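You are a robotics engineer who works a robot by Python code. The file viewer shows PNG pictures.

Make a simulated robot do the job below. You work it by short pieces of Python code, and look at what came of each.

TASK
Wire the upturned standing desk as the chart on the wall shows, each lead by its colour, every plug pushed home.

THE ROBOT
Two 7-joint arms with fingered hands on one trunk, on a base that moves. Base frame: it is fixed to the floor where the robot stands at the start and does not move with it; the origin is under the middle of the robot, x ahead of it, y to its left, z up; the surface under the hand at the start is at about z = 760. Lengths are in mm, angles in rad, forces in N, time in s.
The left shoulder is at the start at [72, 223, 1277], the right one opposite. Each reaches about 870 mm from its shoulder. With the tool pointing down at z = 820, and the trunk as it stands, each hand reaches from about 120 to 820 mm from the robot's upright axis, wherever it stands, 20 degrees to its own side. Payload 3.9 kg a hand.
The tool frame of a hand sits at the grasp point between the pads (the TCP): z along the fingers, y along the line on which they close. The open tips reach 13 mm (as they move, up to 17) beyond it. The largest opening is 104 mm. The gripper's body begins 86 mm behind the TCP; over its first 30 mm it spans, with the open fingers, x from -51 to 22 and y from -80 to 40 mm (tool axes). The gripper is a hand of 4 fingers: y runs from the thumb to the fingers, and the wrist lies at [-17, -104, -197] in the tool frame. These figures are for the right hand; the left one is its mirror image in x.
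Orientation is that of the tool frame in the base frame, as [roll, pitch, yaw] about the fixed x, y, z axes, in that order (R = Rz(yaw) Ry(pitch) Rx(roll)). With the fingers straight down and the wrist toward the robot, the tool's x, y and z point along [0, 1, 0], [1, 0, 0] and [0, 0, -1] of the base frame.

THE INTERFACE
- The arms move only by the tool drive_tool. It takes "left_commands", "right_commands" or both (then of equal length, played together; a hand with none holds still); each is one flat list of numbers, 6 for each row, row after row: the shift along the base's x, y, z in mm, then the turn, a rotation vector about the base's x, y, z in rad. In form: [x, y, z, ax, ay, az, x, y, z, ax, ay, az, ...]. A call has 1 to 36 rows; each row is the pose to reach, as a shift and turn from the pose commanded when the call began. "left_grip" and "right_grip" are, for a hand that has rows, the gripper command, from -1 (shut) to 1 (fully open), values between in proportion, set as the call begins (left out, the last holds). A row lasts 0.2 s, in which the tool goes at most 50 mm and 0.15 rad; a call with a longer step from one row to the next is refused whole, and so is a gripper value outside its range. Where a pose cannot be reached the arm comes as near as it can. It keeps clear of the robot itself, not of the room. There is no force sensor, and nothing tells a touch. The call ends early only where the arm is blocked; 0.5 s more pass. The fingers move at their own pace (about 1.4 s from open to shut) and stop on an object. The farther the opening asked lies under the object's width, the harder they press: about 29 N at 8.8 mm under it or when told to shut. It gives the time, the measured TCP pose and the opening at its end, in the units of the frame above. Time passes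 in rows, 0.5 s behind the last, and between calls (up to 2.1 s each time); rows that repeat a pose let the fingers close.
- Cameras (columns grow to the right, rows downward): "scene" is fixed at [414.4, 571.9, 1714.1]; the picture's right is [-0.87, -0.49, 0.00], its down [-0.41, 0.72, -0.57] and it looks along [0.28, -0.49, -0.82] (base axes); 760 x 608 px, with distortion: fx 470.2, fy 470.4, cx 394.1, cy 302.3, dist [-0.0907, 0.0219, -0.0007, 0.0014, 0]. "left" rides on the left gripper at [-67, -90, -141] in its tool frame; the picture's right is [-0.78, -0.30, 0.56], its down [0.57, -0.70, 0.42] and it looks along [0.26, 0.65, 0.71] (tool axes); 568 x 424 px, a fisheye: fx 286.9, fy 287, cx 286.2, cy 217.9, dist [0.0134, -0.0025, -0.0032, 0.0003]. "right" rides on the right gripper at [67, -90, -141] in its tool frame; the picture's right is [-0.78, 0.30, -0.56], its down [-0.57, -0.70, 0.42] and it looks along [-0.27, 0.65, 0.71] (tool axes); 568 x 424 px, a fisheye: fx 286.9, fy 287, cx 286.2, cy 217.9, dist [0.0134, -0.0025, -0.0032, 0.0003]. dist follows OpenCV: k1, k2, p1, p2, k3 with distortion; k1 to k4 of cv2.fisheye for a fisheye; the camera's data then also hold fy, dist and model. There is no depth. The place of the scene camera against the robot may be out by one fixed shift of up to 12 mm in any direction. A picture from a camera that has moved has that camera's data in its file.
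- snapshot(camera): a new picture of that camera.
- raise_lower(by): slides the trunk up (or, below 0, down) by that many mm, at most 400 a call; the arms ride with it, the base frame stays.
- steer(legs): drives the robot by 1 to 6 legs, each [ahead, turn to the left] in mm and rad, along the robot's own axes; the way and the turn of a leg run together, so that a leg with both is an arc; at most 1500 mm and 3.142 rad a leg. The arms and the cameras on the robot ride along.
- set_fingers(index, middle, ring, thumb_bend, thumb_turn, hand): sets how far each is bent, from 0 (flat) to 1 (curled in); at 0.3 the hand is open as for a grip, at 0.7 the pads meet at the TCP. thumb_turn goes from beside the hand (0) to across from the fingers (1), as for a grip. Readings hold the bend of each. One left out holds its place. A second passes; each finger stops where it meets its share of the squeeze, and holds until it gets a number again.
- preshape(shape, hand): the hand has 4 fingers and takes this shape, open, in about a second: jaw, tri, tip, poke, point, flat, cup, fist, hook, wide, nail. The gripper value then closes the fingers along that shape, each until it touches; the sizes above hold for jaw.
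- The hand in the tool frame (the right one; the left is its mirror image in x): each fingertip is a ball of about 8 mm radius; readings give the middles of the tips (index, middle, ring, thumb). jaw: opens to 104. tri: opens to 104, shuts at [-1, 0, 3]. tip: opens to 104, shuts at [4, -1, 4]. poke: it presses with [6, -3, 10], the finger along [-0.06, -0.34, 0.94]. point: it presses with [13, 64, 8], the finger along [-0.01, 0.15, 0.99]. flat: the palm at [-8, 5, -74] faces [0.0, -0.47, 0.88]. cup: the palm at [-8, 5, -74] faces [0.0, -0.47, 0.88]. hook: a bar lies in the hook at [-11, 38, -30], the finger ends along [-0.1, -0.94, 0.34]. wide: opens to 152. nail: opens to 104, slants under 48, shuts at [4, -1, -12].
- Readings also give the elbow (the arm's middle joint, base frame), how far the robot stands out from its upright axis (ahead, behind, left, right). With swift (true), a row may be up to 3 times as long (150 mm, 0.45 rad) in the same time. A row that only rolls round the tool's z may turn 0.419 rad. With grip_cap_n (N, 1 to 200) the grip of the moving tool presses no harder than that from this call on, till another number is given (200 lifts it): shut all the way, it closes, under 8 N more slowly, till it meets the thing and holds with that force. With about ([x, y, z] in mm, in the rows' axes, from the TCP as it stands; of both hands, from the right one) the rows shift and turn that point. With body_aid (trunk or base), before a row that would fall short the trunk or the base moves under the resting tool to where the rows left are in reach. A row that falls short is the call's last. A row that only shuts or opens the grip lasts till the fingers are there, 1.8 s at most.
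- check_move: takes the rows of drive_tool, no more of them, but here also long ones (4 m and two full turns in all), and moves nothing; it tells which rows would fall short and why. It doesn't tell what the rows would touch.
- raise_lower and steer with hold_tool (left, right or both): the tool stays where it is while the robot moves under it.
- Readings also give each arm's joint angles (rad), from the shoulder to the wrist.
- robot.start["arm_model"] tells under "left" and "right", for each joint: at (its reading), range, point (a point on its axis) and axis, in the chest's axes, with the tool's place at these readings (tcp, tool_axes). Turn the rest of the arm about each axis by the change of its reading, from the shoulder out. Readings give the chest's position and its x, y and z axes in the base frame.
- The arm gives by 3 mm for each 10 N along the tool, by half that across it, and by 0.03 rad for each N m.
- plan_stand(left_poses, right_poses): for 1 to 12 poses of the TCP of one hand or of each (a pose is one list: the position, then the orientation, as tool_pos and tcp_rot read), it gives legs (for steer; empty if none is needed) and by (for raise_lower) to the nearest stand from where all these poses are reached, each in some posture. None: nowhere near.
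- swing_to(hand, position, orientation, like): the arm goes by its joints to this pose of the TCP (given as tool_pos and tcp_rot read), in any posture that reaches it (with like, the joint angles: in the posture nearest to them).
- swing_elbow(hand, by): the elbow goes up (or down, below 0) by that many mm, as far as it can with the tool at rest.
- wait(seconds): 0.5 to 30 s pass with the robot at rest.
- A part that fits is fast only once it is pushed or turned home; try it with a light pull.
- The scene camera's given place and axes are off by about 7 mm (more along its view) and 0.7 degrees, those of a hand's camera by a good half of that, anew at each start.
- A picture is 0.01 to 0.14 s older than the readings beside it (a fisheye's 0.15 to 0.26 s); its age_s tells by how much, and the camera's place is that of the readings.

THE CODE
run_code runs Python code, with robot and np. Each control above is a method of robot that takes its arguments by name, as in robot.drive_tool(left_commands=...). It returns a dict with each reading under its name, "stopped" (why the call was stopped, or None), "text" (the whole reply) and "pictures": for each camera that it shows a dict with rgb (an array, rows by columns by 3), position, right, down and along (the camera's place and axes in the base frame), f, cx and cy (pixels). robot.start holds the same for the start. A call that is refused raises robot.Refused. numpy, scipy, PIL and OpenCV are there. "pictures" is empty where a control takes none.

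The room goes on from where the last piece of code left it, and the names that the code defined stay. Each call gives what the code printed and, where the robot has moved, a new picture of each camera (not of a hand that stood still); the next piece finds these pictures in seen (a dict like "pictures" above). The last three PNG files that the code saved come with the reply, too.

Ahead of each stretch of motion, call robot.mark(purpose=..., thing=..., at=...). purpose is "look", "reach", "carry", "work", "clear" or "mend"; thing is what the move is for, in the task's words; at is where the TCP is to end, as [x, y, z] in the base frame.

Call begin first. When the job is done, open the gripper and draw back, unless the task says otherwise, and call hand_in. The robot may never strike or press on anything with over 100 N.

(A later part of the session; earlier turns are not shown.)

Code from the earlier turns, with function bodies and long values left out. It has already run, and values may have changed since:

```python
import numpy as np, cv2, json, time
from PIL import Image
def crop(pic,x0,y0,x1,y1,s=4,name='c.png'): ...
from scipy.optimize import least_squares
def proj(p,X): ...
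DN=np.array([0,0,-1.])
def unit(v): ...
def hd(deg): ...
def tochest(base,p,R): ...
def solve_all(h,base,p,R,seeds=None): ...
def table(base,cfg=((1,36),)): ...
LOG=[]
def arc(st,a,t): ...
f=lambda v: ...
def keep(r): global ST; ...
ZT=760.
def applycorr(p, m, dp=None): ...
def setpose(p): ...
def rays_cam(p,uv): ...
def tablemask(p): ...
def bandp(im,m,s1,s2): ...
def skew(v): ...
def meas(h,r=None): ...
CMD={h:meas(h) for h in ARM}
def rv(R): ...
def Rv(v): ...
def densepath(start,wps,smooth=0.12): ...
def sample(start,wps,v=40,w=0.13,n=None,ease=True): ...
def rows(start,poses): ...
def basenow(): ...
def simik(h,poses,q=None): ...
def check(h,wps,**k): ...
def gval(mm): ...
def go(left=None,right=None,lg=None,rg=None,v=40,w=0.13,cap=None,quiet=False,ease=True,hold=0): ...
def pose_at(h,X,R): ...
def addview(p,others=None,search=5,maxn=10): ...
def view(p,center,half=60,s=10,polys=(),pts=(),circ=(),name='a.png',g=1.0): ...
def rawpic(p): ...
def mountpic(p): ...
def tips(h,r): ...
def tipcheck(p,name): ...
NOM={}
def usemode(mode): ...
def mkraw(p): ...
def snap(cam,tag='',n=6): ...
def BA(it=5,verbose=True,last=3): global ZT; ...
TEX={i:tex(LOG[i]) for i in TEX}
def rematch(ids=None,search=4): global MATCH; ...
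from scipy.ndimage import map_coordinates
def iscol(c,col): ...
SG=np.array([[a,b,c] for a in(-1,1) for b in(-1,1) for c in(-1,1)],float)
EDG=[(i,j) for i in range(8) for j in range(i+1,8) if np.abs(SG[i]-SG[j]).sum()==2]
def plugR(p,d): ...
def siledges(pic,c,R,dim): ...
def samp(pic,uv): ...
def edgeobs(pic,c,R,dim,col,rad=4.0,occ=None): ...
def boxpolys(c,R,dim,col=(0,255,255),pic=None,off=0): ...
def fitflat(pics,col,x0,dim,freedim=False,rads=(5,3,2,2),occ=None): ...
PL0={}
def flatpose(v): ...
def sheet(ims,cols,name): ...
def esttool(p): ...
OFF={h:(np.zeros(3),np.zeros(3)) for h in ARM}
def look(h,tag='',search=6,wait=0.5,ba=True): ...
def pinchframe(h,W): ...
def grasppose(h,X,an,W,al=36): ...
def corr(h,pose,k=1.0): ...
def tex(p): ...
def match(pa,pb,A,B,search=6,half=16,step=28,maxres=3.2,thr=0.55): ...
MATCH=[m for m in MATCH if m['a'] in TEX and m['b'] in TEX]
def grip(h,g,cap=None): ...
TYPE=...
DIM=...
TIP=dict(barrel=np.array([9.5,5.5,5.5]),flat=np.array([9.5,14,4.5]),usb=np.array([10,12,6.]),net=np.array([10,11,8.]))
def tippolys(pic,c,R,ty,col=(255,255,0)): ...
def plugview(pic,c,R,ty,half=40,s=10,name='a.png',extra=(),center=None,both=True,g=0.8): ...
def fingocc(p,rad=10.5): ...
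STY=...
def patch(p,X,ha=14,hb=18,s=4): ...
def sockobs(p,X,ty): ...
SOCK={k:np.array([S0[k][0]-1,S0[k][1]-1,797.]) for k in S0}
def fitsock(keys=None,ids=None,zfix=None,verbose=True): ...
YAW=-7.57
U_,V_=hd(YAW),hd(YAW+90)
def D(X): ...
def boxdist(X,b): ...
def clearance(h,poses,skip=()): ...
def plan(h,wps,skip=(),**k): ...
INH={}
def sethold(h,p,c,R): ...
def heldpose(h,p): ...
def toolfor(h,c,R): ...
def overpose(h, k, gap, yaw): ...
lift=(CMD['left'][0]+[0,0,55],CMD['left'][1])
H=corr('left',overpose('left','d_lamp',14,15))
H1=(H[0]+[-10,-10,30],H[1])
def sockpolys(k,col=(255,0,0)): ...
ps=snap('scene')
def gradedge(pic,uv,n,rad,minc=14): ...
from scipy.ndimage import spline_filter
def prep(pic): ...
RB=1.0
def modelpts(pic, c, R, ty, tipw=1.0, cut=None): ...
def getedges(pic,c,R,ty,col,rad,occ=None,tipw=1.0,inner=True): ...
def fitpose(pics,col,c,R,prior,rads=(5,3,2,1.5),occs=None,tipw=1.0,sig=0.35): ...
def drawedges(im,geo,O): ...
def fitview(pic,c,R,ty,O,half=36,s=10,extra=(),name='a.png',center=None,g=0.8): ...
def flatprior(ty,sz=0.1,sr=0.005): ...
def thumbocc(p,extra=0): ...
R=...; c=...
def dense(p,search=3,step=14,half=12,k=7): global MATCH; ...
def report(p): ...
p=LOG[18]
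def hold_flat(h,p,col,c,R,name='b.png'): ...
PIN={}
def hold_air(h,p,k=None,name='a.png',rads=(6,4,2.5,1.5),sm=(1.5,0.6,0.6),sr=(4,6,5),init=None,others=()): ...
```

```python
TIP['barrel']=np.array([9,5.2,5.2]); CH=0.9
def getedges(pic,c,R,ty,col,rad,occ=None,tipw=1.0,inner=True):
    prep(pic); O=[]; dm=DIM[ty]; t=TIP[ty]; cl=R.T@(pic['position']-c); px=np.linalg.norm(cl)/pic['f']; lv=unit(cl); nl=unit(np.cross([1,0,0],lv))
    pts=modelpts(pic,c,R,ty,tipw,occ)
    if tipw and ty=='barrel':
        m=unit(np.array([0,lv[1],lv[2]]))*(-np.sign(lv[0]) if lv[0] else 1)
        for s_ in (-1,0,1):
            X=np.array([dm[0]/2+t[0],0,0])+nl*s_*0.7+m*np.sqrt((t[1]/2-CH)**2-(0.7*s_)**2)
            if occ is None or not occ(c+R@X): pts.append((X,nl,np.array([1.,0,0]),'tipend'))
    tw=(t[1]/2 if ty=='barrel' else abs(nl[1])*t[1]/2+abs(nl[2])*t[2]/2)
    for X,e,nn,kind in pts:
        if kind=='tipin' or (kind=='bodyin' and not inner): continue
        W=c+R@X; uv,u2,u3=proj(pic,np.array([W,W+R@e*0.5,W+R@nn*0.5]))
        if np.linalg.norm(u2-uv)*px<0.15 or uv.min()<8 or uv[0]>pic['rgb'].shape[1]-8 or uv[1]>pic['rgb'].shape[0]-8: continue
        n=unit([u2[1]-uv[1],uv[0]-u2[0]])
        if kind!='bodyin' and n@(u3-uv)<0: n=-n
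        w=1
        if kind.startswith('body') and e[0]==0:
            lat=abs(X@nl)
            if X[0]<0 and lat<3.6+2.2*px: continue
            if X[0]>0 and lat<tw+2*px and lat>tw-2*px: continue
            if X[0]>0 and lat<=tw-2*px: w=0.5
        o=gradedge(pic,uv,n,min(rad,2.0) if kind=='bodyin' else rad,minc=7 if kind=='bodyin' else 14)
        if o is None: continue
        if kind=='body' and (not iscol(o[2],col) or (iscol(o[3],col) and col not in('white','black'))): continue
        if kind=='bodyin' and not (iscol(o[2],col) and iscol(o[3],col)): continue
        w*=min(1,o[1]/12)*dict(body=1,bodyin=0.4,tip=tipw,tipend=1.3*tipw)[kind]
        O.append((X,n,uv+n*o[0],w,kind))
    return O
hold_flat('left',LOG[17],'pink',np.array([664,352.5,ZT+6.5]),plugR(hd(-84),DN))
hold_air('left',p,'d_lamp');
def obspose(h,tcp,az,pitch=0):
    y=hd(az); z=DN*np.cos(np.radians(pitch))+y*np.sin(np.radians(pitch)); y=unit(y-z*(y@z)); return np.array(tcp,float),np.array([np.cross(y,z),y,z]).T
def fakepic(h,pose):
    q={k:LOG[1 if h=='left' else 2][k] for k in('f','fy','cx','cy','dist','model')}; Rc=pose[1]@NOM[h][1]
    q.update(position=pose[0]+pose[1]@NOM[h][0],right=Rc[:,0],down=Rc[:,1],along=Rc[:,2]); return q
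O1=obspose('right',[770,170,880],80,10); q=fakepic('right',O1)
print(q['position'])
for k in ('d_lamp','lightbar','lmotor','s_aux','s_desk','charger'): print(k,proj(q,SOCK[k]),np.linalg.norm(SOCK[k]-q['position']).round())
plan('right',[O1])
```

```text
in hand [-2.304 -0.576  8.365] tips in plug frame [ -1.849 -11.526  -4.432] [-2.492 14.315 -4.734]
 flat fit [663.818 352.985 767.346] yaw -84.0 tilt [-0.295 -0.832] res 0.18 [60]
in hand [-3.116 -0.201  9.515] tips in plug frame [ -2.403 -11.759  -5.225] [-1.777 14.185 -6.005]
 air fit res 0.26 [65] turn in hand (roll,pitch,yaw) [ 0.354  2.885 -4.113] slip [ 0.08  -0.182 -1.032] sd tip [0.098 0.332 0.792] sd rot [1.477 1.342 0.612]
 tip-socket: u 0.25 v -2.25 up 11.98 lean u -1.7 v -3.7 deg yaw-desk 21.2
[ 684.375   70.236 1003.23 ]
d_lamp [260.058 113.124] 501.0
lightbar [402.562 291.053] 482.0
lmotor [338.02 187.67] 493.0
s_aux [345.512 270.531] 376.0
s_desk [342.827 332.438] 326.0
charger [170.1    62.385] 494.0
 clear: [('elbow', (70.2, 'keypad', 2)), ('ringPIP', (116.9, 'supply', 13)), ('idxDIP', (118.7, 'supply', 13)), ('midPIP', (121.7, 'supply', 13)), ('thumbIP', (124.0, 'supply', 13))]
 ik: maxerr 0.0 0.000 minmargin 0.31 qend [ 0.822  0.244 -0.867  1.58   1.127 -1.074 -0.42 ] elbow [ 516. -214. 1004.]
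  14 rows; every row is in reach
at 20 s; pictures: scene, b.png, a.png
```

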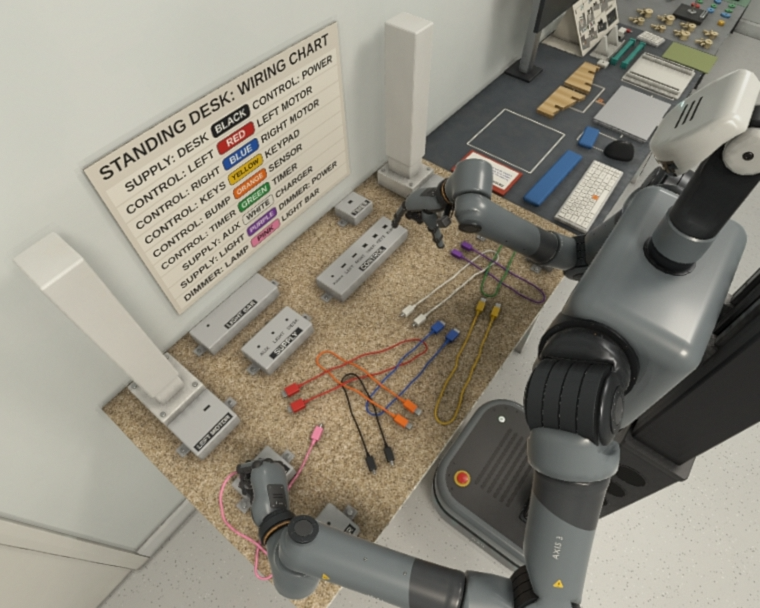

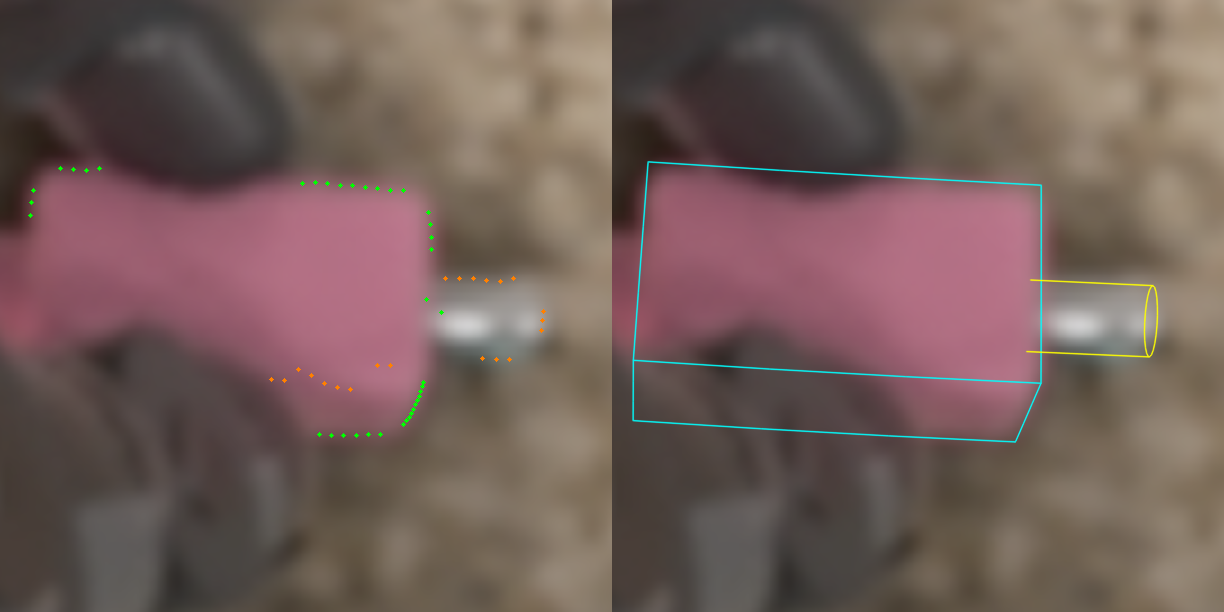

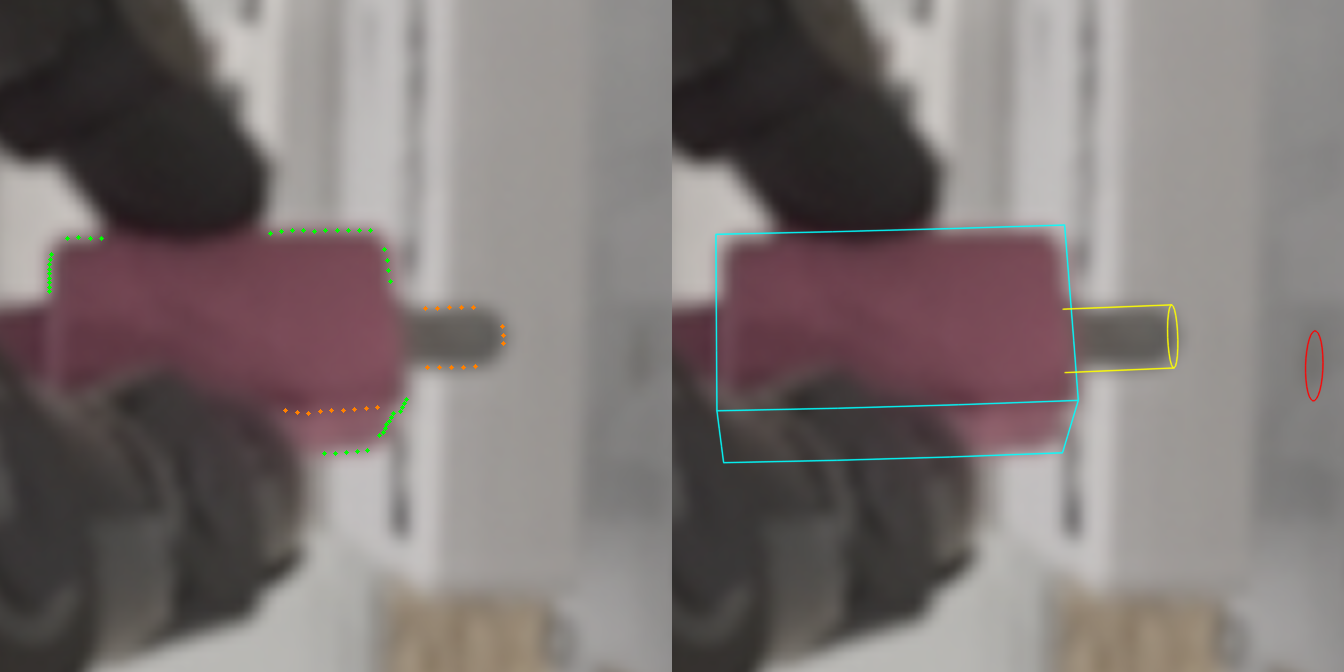

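```python
def prep(pic):
    if 'lin' not in pic:
        pic['cub']=[spline_filter(pic['rgb'][...,k].astype(np.float32)) for k in range(3)]; pic['lin']=True
GAM=2.2
def gradedge(pic,uv,n,rad,minc=14):
    ts=np.arange(-rad-3.5,rad+3.51,0.25); tg=np.array([-n[1],n[0]])
    prof=np.mean([np.stack([map_coordinates(pic['cub'][k],[(uv[1]+o*tg[1]+ts*n[1]),(uv[0]+o*tg[0]+ts*n[0])],order=3,prefilter=False,mode='nearest') for k in range(3)],-1) for o in(-0.5,0.5)],0)
    prof=np.clip(prof,1,None); m0=prof.mean(); L=(prof/m0)**GAM*m0/GAM
    Y=L@np.array([0.299,0.587,0.114]); F=np.c_[Y,0.45*(L[:,0]-Y),0.45*(L[:,2]-Y)]
    g=np.gradient(F,axis=0)*4; mag=np.linalg.norm(g,axis=1)
    pk=[i for i in range(1,len(ts)-1) if abs(ts[i])<=rad and mag[i]>=mag[i-1] and mag[i]>mag[i+1]]
    if not pk: return None
    i=max(pk,key=lambda i:np.sqrt(mag[i])*np.exp(-0.5*(ts[i]/(rad*1.1))**2))
    if mag[i]<minc/3: return None
    e=g@unit(g[i]); lo=i; hi=i
    while lo>0 and e[lo-1]>0.5*e[i] and e[lo-1]<=e[lo]+1e-6: lo-=1
    while hi<len(ts)-1 and e[hi+1]>0.5*e[i] and e[hi+1]<=e[hi]+1e-6: hi+=1
    w=e[lo:hi+1]-0.5*e[i]; t=(w*ts[lo:hi+1]).sum()/w.sum()
    return t,mag[i],prof[max(i-9,0)],prof[min(i+9,len(ts)-1)]
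for GAM in (1.0,1.6,2.2):
    print('GAM',GAM)
    hold_flat('left',LOG[17],'pink',np.array([664,352.5,ZT+6.5]),plugR(hd(-84),DN),name=None)
    hold_air('left',p,'d_lamp',name=None);
def look(h,tag='',search=8,wait=0.5):
    if wait: keep(robot.wait(seconds=wait))
    p=snap(h,tag); p['cmd']=CMD[h]
    dense(p,search=search,step=22,half=16,k=5); BA(it=4,verbose=0)
    dense(p,step=14 if p['position'][2]<900 else 22,half=12 if p['position'][2]<900 else 16,k=6); BA(it=3,verbose=0); report(p); return p
O1=obspose('right',[775,200,868],76,0); q=fakepic('right',O1); print(q['position'],proj(q,SOCK['d_lamp']))
plan('right',[O1])
robot.mark(purpose='look',thing='pink plug over DIMMER: LAMP, from the side',at=O1[0].tolist())
go(right=[O1],rg=gval(26))
po=look('right','observe d_lamp'); p=look('left','over d_lamp',wait=0); fitsock(['d_lamp','d_power'],zfix=36)
c,R=hold_air('left',p,'d_lamp')
plugview(po,c,R,'barrel',26,13,'b.png',extra=sockpolys('d_lamp')+sockpolys('d_power'),center=c+R[:,0]*14);
```

```text
GAM 1.0
in hand [-2.304 -0.576  8.365] tips in plug frame [ -1.849 -11.526  -4.432] [-2.491 14.315 -4.734]
 flat fit [663.819 352.985 767.346] yaw -84.0 tilt [-0.296 -0.833] res 0.18 [60]
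in hand [-3.283 -0.463  9.253] tips in plug frame [ -2.397 -11.954  -4.927] [-2.577 14.006 -5.302]
 air fit res 0.16 [59] turn in hand (roll,pitch,yaw) [-0.733 -0.457 -5.801] slip [-0.317 -0.368 -0.531] sd tip [0.103 0.251 0.568] sd rot [1.329 1.107 0.544]
 tip-socket: u 1.37 v -2.32 up 11.94 lean u 2.1 v -4.0 deg yaw-desk 22.3
GAM 1.6
in hand [-2.176 -0.541  8.502] tips in plug frame [ -1.782 -11.595  -4.476] [-2.572 14.236 -5.078]
 flat fit [663.813 353.011 767.157] yaw -83.7 tilt [-0.578 -1.508] res 0.18 [60]
in hand [-3.302 -0.376  9.362] tips in plug frame [ -2.491 -11.669  -5.437] [-2.327 14.291 -5.01 ]
 air fit res 0.11 [61] turn in hand (roll,pitch,yaw) [-3.126  1.214 -4.731] slip [-0.232 -0.009 -0.447] sd tip [0.088 0.298 0.687] sd rot [1.571 1.308 0.637]
 tip-socket: u 0.88 v -2.30 up 11.87 lean u 0.5 v -3.8 deg yaw-desk 24.0
GAM 2.2
in hand [-2.063 -0.563  8.515] tips in plug frame [ -1.679 -11.713  -4.41 ] [-2.578 14.106 -5.299]
 flat fit [663.747 353.073 767.085] yaw -83.5 tilt [-0.75  -2.153] res 0.24 [59]
in hand [-3.536 -0.689  8.859] tips in plug frame [ -2.447 -11.819  -5.128] [-2.433 14.122 -4.046]
 air fit res 0.14 [61] turn in hand (roll,pitch,yaw) [-5.257  0.725 -4.81 ] slip [-0.311 -0.045  0.268] sd tip [0.086 0.289 0.648] sd rot [1.669 1.312 0.667]
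 tip-socket: u 0.55 v -2.31 up 11.90 lean u 1.3 v -3.8 deg yaw-desk 25.5
[ 688.217  128.882 1009.   ] [268.251  79.6  ]
 clear: [('elbow', (70.3, 'keypad', 1)), ('ringPIP', (100.0, 'supply', 12)), ('idxDIP', (104.1, 'supply', 12)), ('midPIP', (105.4, 'supply', 12)), ('thumbIP', (111.4, 'supply', 12))]
 ik: maxerr 0.0 0.000 minmargin 0.30 qend [ 0.955  0.121 -0.965  1.417  1.019 -1.133 -0.243] elbow [ 538. -171. 1027.]
  13 rows; every row is in reach
right t 23.0 pos [775.4 201.4 869.1] err [0.4 1.4 1.1] [ 0.     0.003 -0.002] open 23.7 tips [9.4, 19.9, 3.7] [-0.3, -22.0, 2.6] q [1.005, 0.157, -1.021, 1.421, 1.077, -1.087, -0.211] elbow [546.7, -180.8, 1040.9] chest z 1182.7
view 20 observe d_lamp n [71, 61, 71, 49, 76, 128] res 0.27 ZT 760.99 dp [ 0.312  0.073 -0.79   0.196 -0.237 -0.027] est-cmd [0.227 1.561 0.521] [ 2.798 -0.009 -2.073] read-cmd [0.3 1.1 1.1]
view 21 over d_lamp n [140, 70, 27, 46, 29, 67] res 0.24 ZT 760.71 dp [-0.363  0.022  0.95   0.164  0.141 -0.036] est-cmd [-0.353 -0.837  0.085] [-3.183  6.39  -1.117] read-cmd [ 1.046 -0.717 -1.504]
d_lamp [751.061 521.375 796.717] h 36.01 [(0, 0.01), (7, 0.06), (10, 0.09), (16, 0.1), (17, 0.13), (20, 0.39)] [5.5 5.5]
d_power [745.266 477.864 796.717] h 36.01 [(0, 0.05), (10, 0.12), (16, 0.07), (17, 0.08), (20, 0.26)] [5.5 5.5]
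in hand [-3.233 -0.431  8.85 ] tips in plug frame [ -2.202 -11.723  -5.134] [-2.246 14.23  -4.39 ]
 air fit res 0.21 [60] turn in hand (roll,pitch,yaw) [-4.553 -0.302 -4.93 ] slip [-0.095  0.057  0.093] sd tip [0.118 0.352 0.705] sd rot [1.592 1.573 0.873]
 tip-socket: u 1.29 v -2.01 up 12.17 lean u 2.3 v -3.6 deg yaw-desk 24.8
at 23 s; pictures: scene, right, a.png, b.png
```

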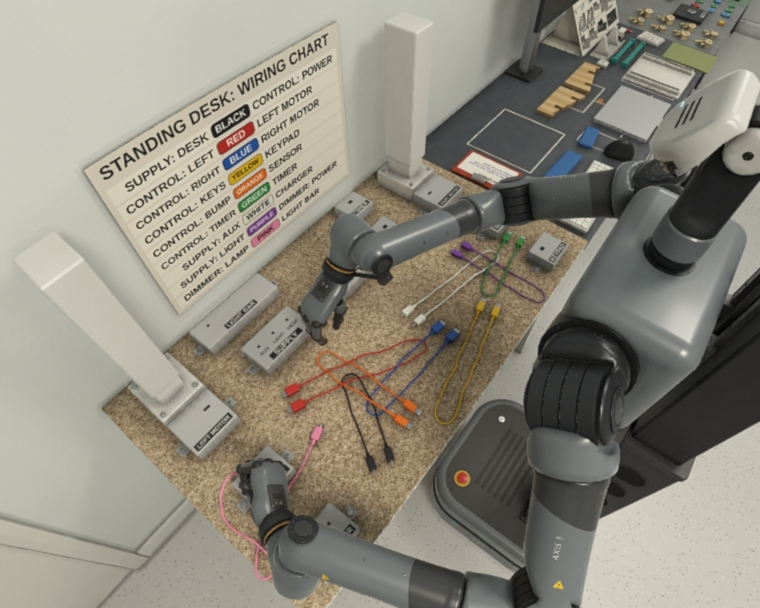

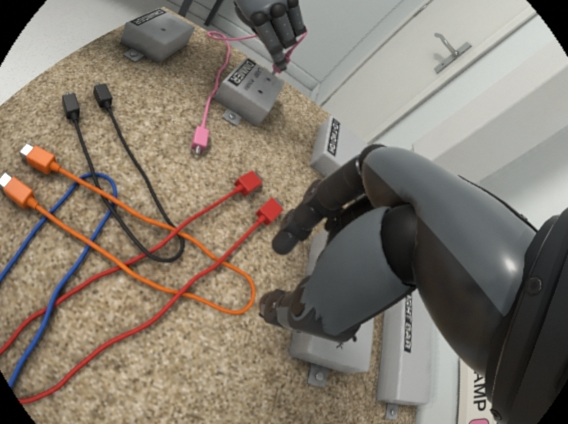

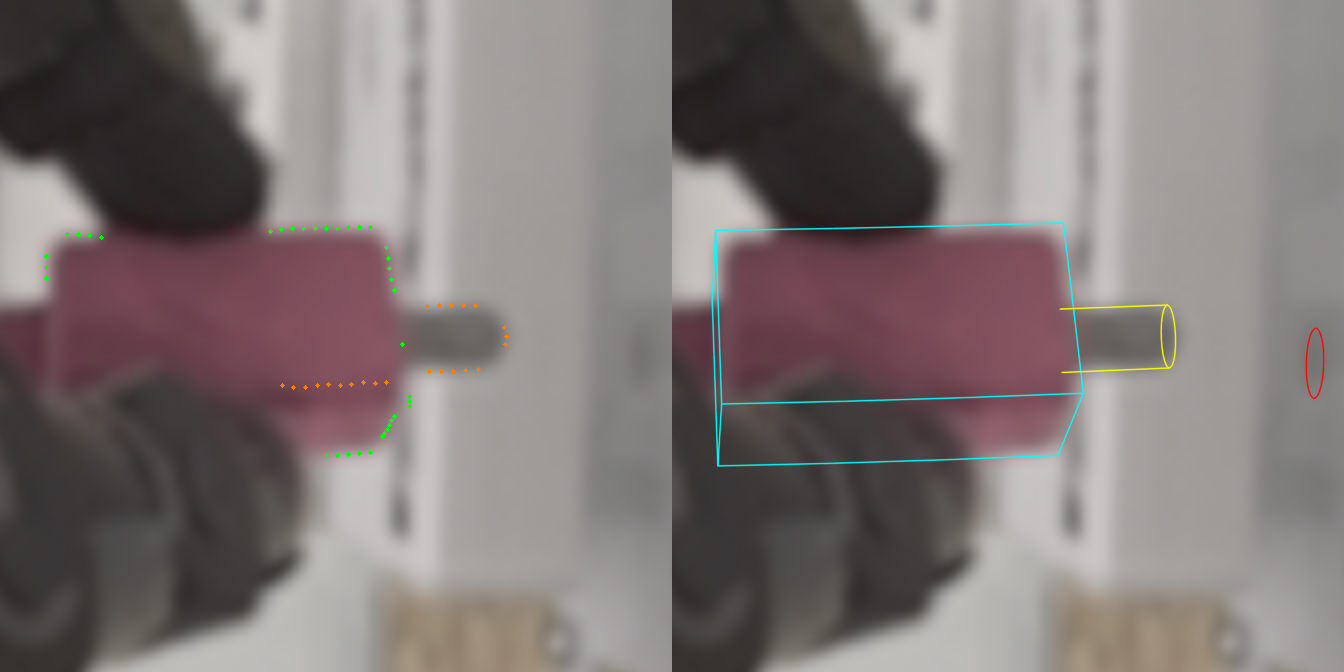

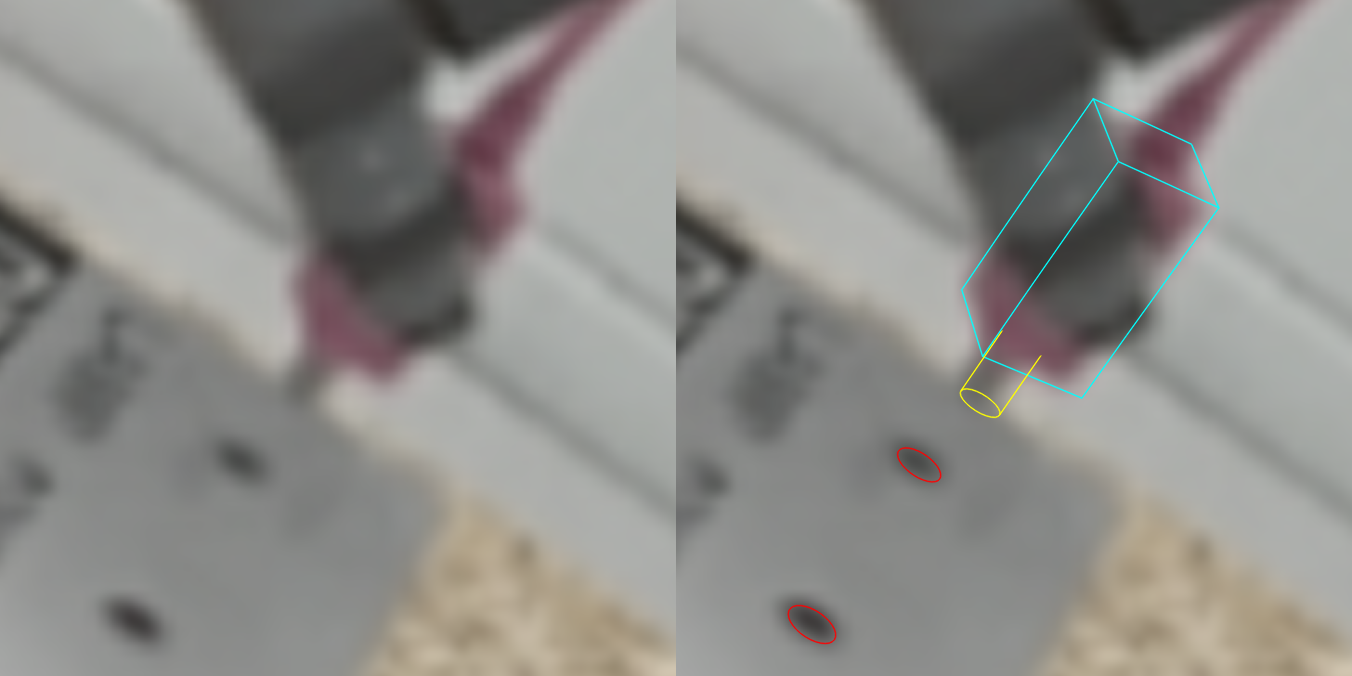

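```python
GAM=1.6
def handocc(h,p,po):
    t,R=esttool(p); T=t+np.array(p['r'][h+'_fingertips'])@R.T; s=1 if h=='right' else -1
    B=[(T[0],8.5),(T[3],9)]+[(T[0]+R@np.array(o),r_) for o,r_ in (([0.5*s,7,-7],9.5),([1*s,14,-14],10),([1.5*s,20,-24],11))]+[(T[3]+R@np.array(o),r_) for o,r_ in (([0,-5,-9],12),([0,-10,-18],13))]
    def occ(X):
        a=unit(X-po['position']); L=np.linalg.norm(X-po['position'])
        return any(np.linalg.norm((c-po['position'])-a*((c-po['position'])@a))<r_+1.5 and (c-po['position'])@a<L+4 for c,r_ in B)
    return occ
def sockshift(po,keys):
    d=[]
    for k in keys:
        o=sockobs(po,SOCK[k],STY[k])
        if o is not None: d.append(o[0]-proj(po,SOCK[k]))
    q=dict(po); q.pop('cub',None); q.pop('lin',None)
    if d: m=np.mean(d,0)*0.7; q['cx']=po['cx']+m[0]; q['cy']=po['cy']+m[1]
    print(' socket residuals in observer',np.round(d,2).tolist()); return q
def hold_air(h,p,k=None,name='a.png',rads=(6,4,2.5,1.5),sm=(1.5,0.6,0.6),sr=(3,5,5),init=None,po=None,name2='b.png'):
    col=PIN[h]['col']; ty=TYPE[col]; t,Rt=esttool(p); T=t+np.array(p['r'][h+'_fingertips'])@Rt.T; mid=(T[0]+T[3])/2
    Rp=Rt@PIN[h]['R']; c,R=heldpose(h,p) if init is None else init
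    prior=lambda c,R: np.r_[((mid-c)@R-PIN[h]['mid'])/np.array(sm),rv(Rp.T@R)/np.radians(sr)]
    def rep(tag):
        tip=c+R[:,0]*(DIM[ty][0]/2+TIP[ty][0])
        print(' %s res %.2f'%(tag,inf['res']),inf['n'],'turn in hand',np.degrees(rv(Rp.T@R)).round(1),'slip',((mid-c)@R-PIN[h]['mid']).round(2),'sd tip',inf['sdtip'].round(2),'sd rot',inf['sdrot'].round(1))
        if k:
            e=tip-SOCK[k]; print('    tip-socket: u %.2f v %.2f up %.2f'%(e@U_,e@V_,e[2]),'lean u %.1f v %.1f deg'%tuple(np.degrees([R[:,0]@U_,R[:,0]@V_])),'yaw-desk %.1f'%(np.degrees(np.arctan2(R[1,2],R[0,2]))-YAW))
    (c,R),inf=fitpose([p],col,c,R,prior,rads=rads,occs=[thumbocc(p)]); rep('own')
    ex=sockpolys(k) if k else []
    if po is not None:
        (c,R),inf=fitpose([p,po],col,c,R,prior,rads=(2.2,1.8,1.5),occs=[thumbocc(p),handocc(h,p,po)]); rep('two')
        hf=int(np.clip(11000/np.linalg.norm(c-po['position']),20,45))
        fitview(po,c,R,ty,inf['O'][1][1],hf,330//hf,extra=ex,name=name2,center=c+R[:,0]*12)
    t,Rt=esttool(p); INH[h]=(Rt.T@(c-t),Rt.T@R)
    fitview(p,c,R,ty,inf['O'][0][1],42,8,extra=ex,name=name,center=c+R[:,0]*10); return c,R
_ge=getedges
def getedges(*a,**k): return [o for o in _ge(*a,**k) if o[4]!='bodyin' or o[3]>0.25]
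hold_flat('left',LOG[17],'pink',np.array([664,352.5,ZT+6.5]),plugR(hd(-84),DN),name=None)
c,R=hold_air('left',p,'d_lamp',po=sockshift(po,['d_lamp','d_power']),name=None,name2='c.png')
def curyaw(h,p): R=heldpose(h,p)[1]; return np.degrees(np.arctan2(R[1,2],R[0,2]))
yaw=curyaw('left',p)
H=corr('left',overpose('left','d_lamp',2.0,yaw)); print(H[0]-CMD['left'][0])
robot.mark(purpose='carry',thing='pink plug to DIMMER: LAMP',at=H[0].tolist())
go(left=[H],v=6,w=0.03)
p=look('left','at d_lamp'); po=look('right','observe',wait=0); fitsock(['d_lamp','d_power'],ids=[0,7,10,16,17],zfix=36,verbose=False)
c,R=hold_air('left',p,'d_lamp',po=sockshift(po,['d_power']))
```

```text
in hand [-2.111 -0.449  8.603] tips in plug frame [ -1.763 -11.531  -4.604] [-2.565 14.3   -5.215]
 flat fit [663.822 352.885 767.023] yaw -83.7 tilt [-0.637 -1.516] res 0.17 [55]
 socket residuals in observer [[-0.23, -0.32], [-0.08, -0.25]]
 own res 0.15 [62] turn in hand [-1.5  4.4 -3.2] slip [ 0.33 -0.08 -0.46] sd tip [0.09 0.31 0.77] sd rot [1.5 1.2 0.6]
    tip-socket: u -0.40 v -2.02 up 12.10 lean u -3.0 v -3.6 deg yaw-desk 22.3
 two res 0.23 [56, 14] turn in hand [-0.6  1.2 -4.4] slip [ 0.13 -0.46  0.29] sd tip [0.08 0.13 0.26] sd rot [1.3 0.7 0.4]
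    tip-socket: u 0.27 v -2.02 up 12.19 lean u 0.4 v -3.6 deg yaw-desk 21.5
[ -0.022   0.115 -10.17 ]
left t 24.4 pos [745.5 521.3 828.9] err [-0.832 -0.332 -0.434] [-0.002  0.005 -0.   ] open 9.8 tips [-7.7, 10.8, 4.1] [-0.4, -14.1, 3.2] q [-0.562, 0.667, 0.489, 1.887, 1.864, -0.691, -2.073] elbow [229.1, 467.6, 994.0] chest z 1182.7
view 22 at d_lamp n [104, 103, 56, 30, 18, 47] res 0.24 ZT 760.77 dp [-0.088 -0.32   0.008 -0.269  0.886 -0.251] est-cmd [-1.65  -0.318 -0.234] [-1.824  5.037 -0.5  ] read-cmd [-0.732 -0.232 -0.734]
view 23 observe n [175, 70, 66, 71, 47, 77] res 0.18 ZT 760.84 dp [ 0.246  0.01  -0.669  0.214 -0.221 -0.239] est-cmd [0.369 1.772 0.433] [ 2.771  0.063 -2.329] read-cmd [0.5 1.4 0.9]
 socket residuals in observer [[-0.18, -0.29]]
 own res 0.09 [55] turn in hand [-2.6  1.4 -4.5] slip [ 0.08  0.02 -0.33] sd tip [0.1  0.26 0.62] sd rot [1.4 1.1 0.6]
    tip-socket: u -0.58 v 0.32 up 1.52 lean u -0.1 v -0.1 deg yaw-desk 23.5
 two res 0.11 [57, 8] turn in hand [-1.7  1.2 -4.6] slip [ 0.22 -0.42  0.48] sd tip [0.07 0.19 0.41] sd rot [1.2 0.8 0.5]
    tip-socket: u -1.40 v 0.32 up 1.68 lean u 0.2 v -0.1 deg yaw-desk 22.6
at 25 s; pictures: scene, left, c.png, b.png, a.png
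```

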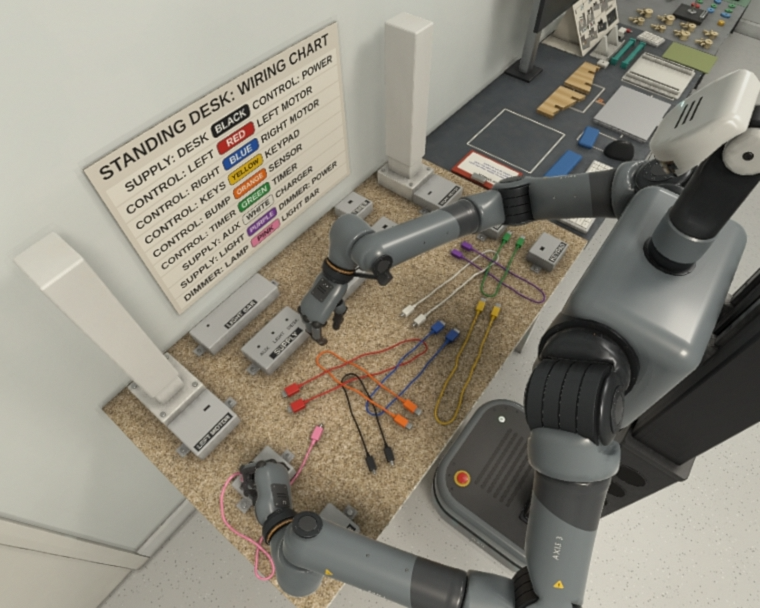

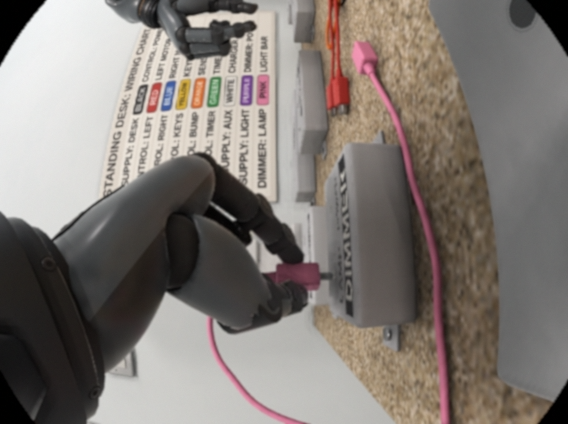

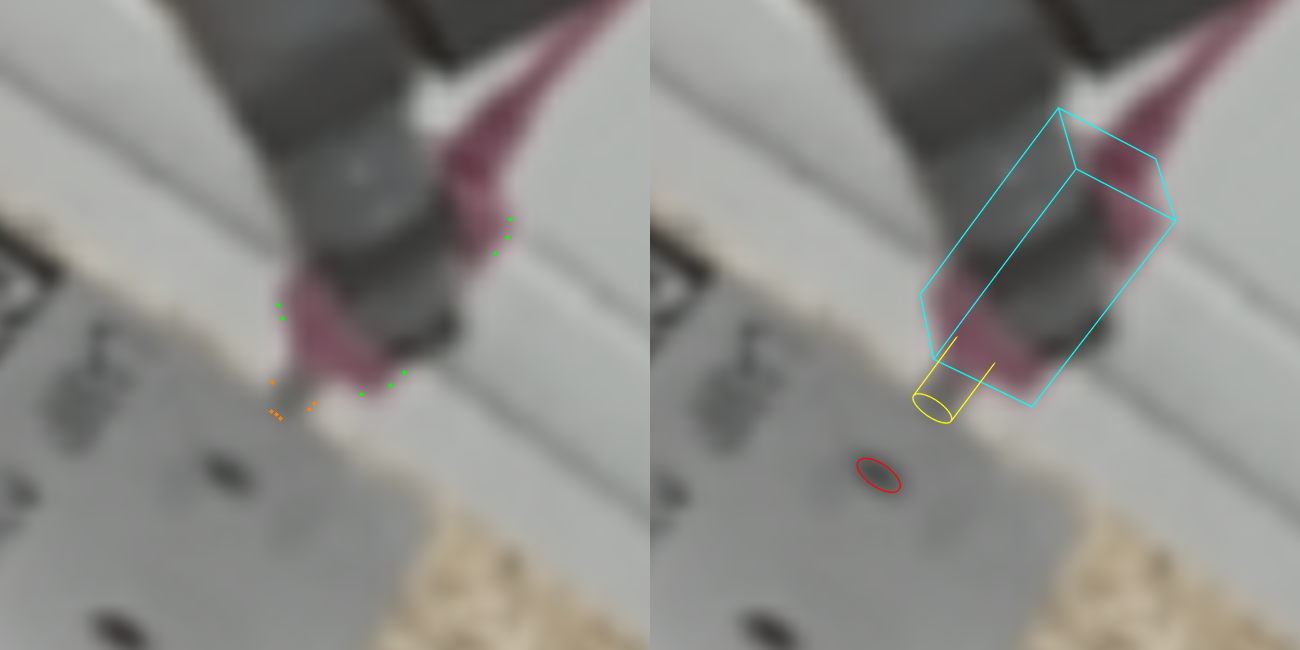

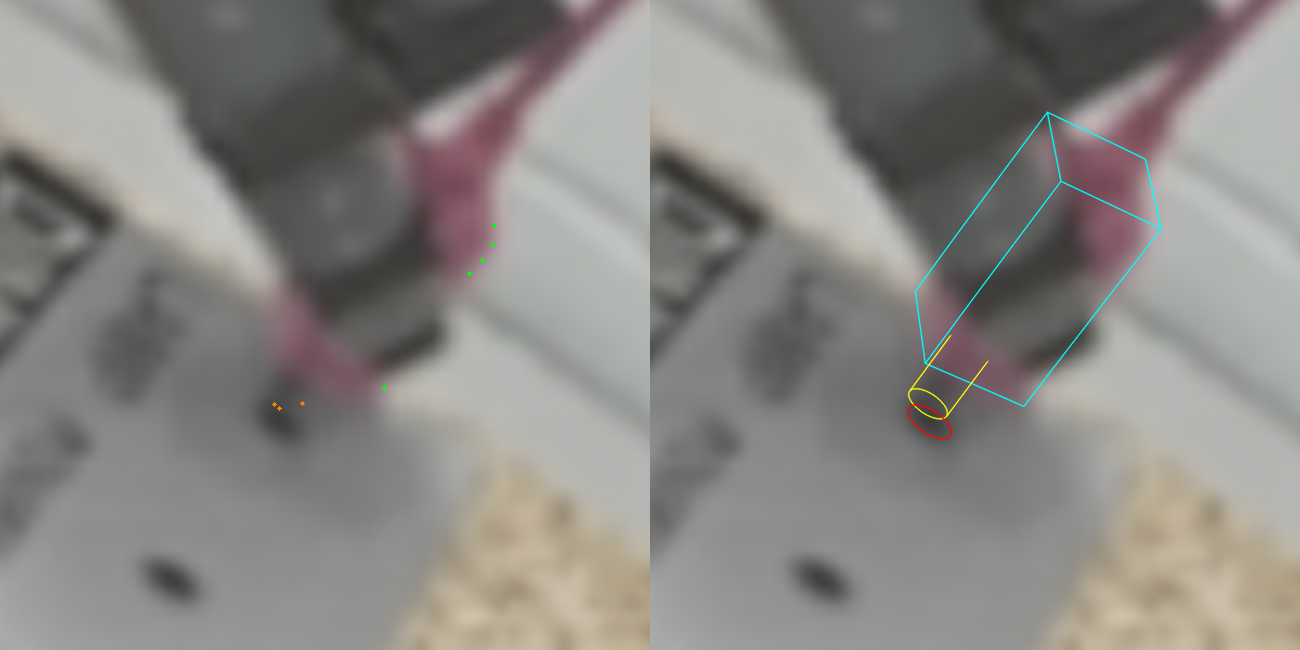

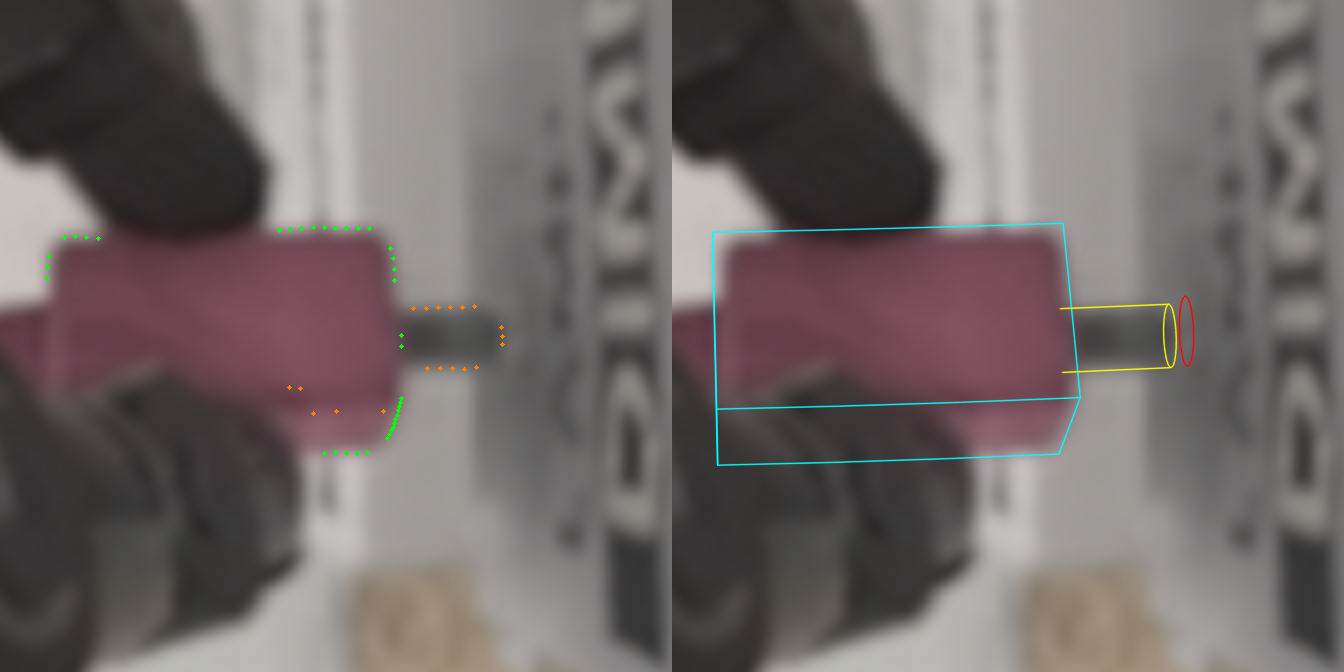

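```python
def shift(h,du=0,dv=0,dz=0,pose=None): pose=pose or CMD[h]; return (pose[0]+du*U_+dv*V_+[0,0,dz],pose[1])
robot.mark(purpose='work',thing='push pink plug into DIMMER: LAMP',at=shift('left',1.2,-0.3,-11)[0].tolist())
go(left=[shift('left',1.2,-0.3,-1.0),shift('left',1.2,-0.3,-5.7)],v=2.0)
p=look('left','in d_lamp')
c,R=hold_air('left',p,'d_lamp')
po=snap('right'); crop(po,240,30,320,110,10,'b.png')
```

```text
left t 26.4 pos [747.3 521.6 824.7] err [-0.182  0.423  1.066] [-0.003  0.004 -0.001] open 9.8 tips [-7.7, 10.8, 4.1] [0.4, -13.1, 1.9] q [-0.55, 0.66, 0.48, 1.871, 1.864, -0.693, -2.086] elbow [231.0, 470.6, 989.6] chest z 1182.7
view 24 in d_lamp n [94, 86, 91, 49, 49, 40] res 0.21 ZT 760.81 dp [ 0.04  -0.685  0.313  0.509  1.175 -0.598] est-cmd [-0.859 -1.159  0.841] [-3.957  4.768 -1.793] read-cmd [-0.182  0.323  0.866]
 own res 0.22 [56] turn in hand [-5.7 -7.3 -5.8] slip [-0.76  0.26 -0.85] sd tip [0.1  0.33 0.66] sd rot [1.4 1.4 0.8]
    tip-socket: u 6.12 v -0.19 up -1.69 lean u 8.6 v 2.1 deg yaw-desk 26.3
at 27 s; pictures: scene, left, a.png, b.png
```

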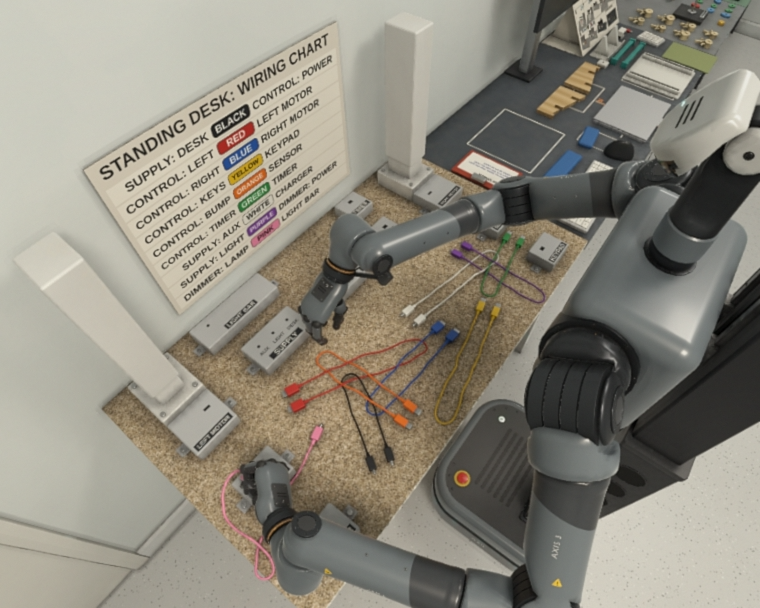

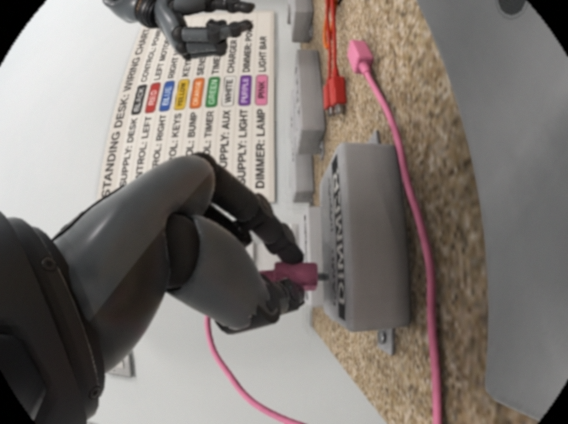

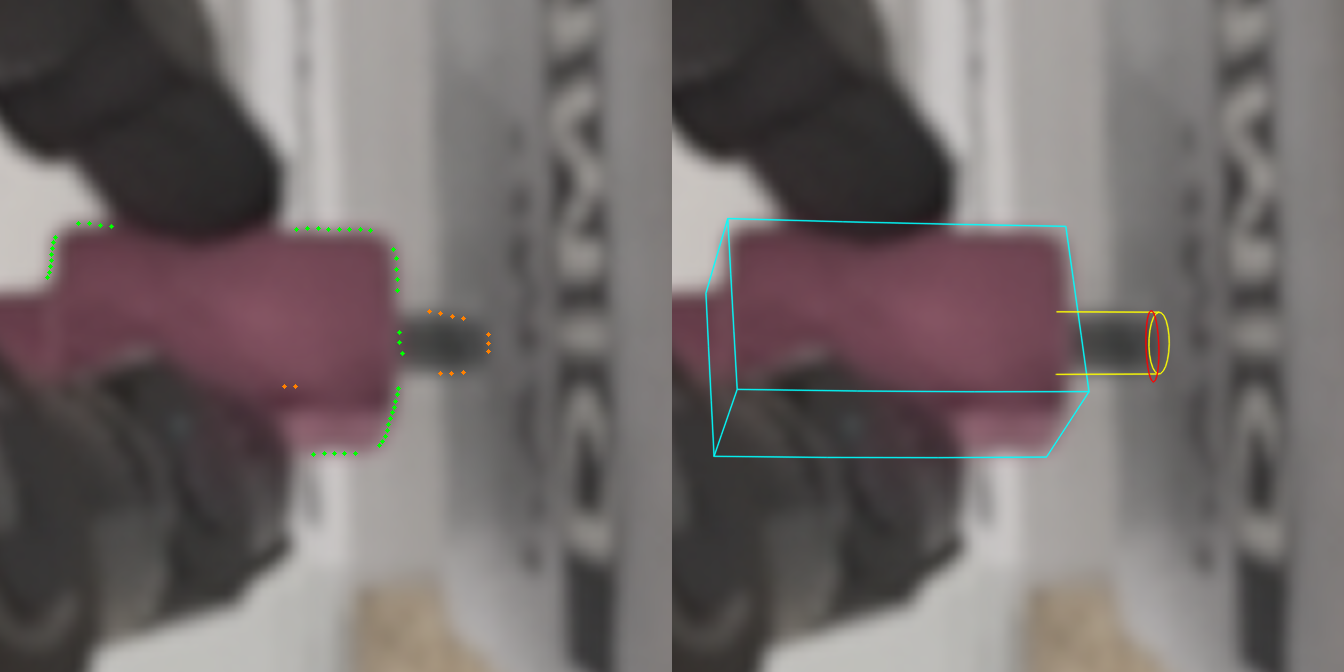

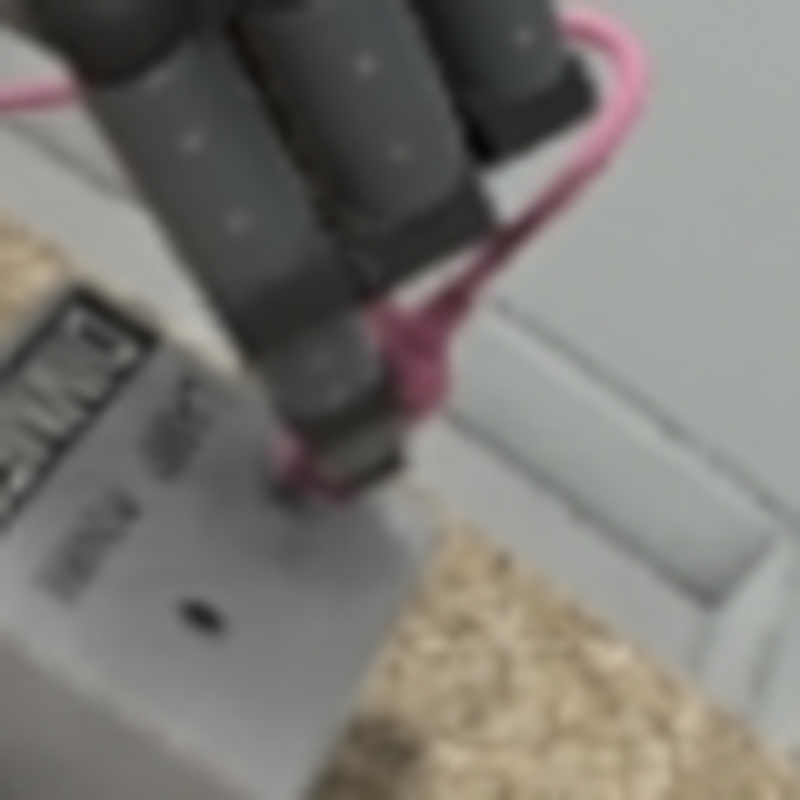

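```python
TOPCUT=True
def withtop(occ): return (lambda X: X[2]<ZT+36+1.2 or (occ is not None and occ(X)))
def hold_air(h,p,k=None,name='a.png',rads=(6,4,2.5,1.5),sm=(1.5,0.6,0.6),sr=(3,5,5),init=None,po=None,name2='b.png',inhole=False):
    col=PIN[h]['col']; ty=TYPE[col]; t,Rt=esttool(p); T=t+np.array(p['r'][h+'_fingertips'])@Rt.T; mid=(T[0]+T[3])/2
    Rp=Rt@PIN[h]['R']; c,R=heldpose(h,p) if init is None else init
    def prior(c,R):
        e=np.r_[((mid-c)@R-PIN[h]['mid'])/np.array(sm),rv(Rp.T@R)/np.radians(sr)]
        if inhole: q=c+R[:,0]*(SOCK[k][2]-c[2])/R[2,0]; e=np.r_[e,(q-SOCK[k])[:2]/0.4]
        return e
    def rep(tag):
        tip=c+R[:,0]*(DIM[ty][0]/2+TIP[ty][0])
        print(' %s res %.2f'%(tag,inf['res']),inf['n'],'turn in hand',np.degrees(rv(Rp.T@R)).round(1),'slip',((mid-c)@R-PIN[h]['mid']).round(2),'sd tip',inf['sdtip'].round(2),'sd rot',inf['sdrot'].round(1))
        if k:
            e=tip-SOCK[k]; print('    tip-socket: u %.2f v %.2f up %.2f'%(e@U_,e@V_,e[2]),'gap under body %.2f'%(e[2]+TIP[ty][0]),'lean u %.1f v %.1f deg'%tuple(np.degrees([R[:,0]@U_,R[:,0]@V_])),'yaw-desk %.1f'%(np.degrees(np.arctan2(R[1,2],R[0,2]))-YAW))
    (c,R),inf=fitpose([p],col,c,R,prior,rads=rads,occs=[withtop(thumbocc(p))]); rep('own')
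    ex=sockpolys(k) if k else []
    if po is not None:
        (c,R),inf=fitpose([p,po],col,c,R,prior,rads=(2.2,1.8,1.5),occs=[withtop(thumbocc(p)),withtop(handocc(h,p,po))]); rep('two')
        hf=int(np.clip(11000/np.linalg.norm(c-po['position']),20,45))
        fitview(po,c,R,ty,inf['O'][1][1],hf,330//hf,extra=ex,name=name2,center=c+R[:,0]*12)
    INH[h]=(Rt.T@(c-t),Rt.T@R)
    fitview(p,c,R,ty,inf['O'][0][1],42,8,extra=ex,name=name,center=c+R[:,0]*10); return c,R
hold_flat('left',LOG[17],'pink',np.array([664,352.5,ZT+6.5]),plugR(hd(-84),DN),name=None)
hold_air('left',LOG[22],'d_lamp',po=sockshift(LOG[23],['d_power']),name=None,name2=None)
po=look('right','observe',wait=0)
c,R=hold_air('left',LOG[24],'d_lamp',po=sockshift(po,['d_power']))
```

```text
in hand [-2.128 -0.339  8.553] tips in plug frame [ -1.708 -11.432  -4.557] [-2.517 14.398 -5.204]
 flat fit [663.815 352.947 767.113] yaw -83.7 tilt [-0.671 -1.587] res 0.18 [56]
 socket residuals in observer [[-0.16, -0.28]]
 own res 0.09 [55] turn in hand [-2.7  1.5 -4.5] slip [ 0.05 -0.03 -0.36] sd tip [0.1  0.26 0.61] sd rot [1.4 1.1 0.6]
    tip-socket: u -0.58 v 0.40 up 1.48 gap under body 10.48 lean u -0.0 v -0.1 deg yaw-desk 23.4
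 two res 0.11 [57, 8] turn in hand [-1.7  1.3 -4.6] slip [ 0.2  -0.47  0.44] sd tip [0.07 0.19 0.41] sd rot [1.2 0.8 0.5]
    tip-socket: u -1.39 v 0.40 up 1.64 gap under body 10.64 lean u 0.2 v -0.1 deg yaw-desk 22.5
view 26 observe n [185, 173, 72, 68, 70, 49] res 0.08 ZT 760.82 dp [ 0.291  0.301 -0.597  0.297 -0.272 -0.384] est-cmd [0.065 1.241 0.752] [ 3.127 -0.173 -2.587] read-cmd [0.  0.3 1.1]
 socket residuals in observer [[-0.16, -0.23]]
 own res 0.09 [49] turn in hand [-2.5  0.3 -2.1] slip [ 0.28 -0.2  -0.5 ] sd tip [0.1  0.37 0.81] sd rot [1.4 1.5 0.8]
    tip-socket: u 1.92 v -0.24 up -1.75 gap under body 7.25 lean u 0.2 v 2.5 deg yaw-desk 23.2
 two res 0.08 [50, 4] turn in hand [-2.1 -0.6 -2.5] slip [ 0.27 -0.48 -0.01] sd tip [0.08 0.37 0.79] sd rot [1.4 1.4 0.8]
    tip-socket: u 1.76 v -0.23 up -1.68 gap under body 7.32 lean u 1.1 v 2.5 deg yaw-desk 22.7
at 27 s; pictures: b.png, a.png
```

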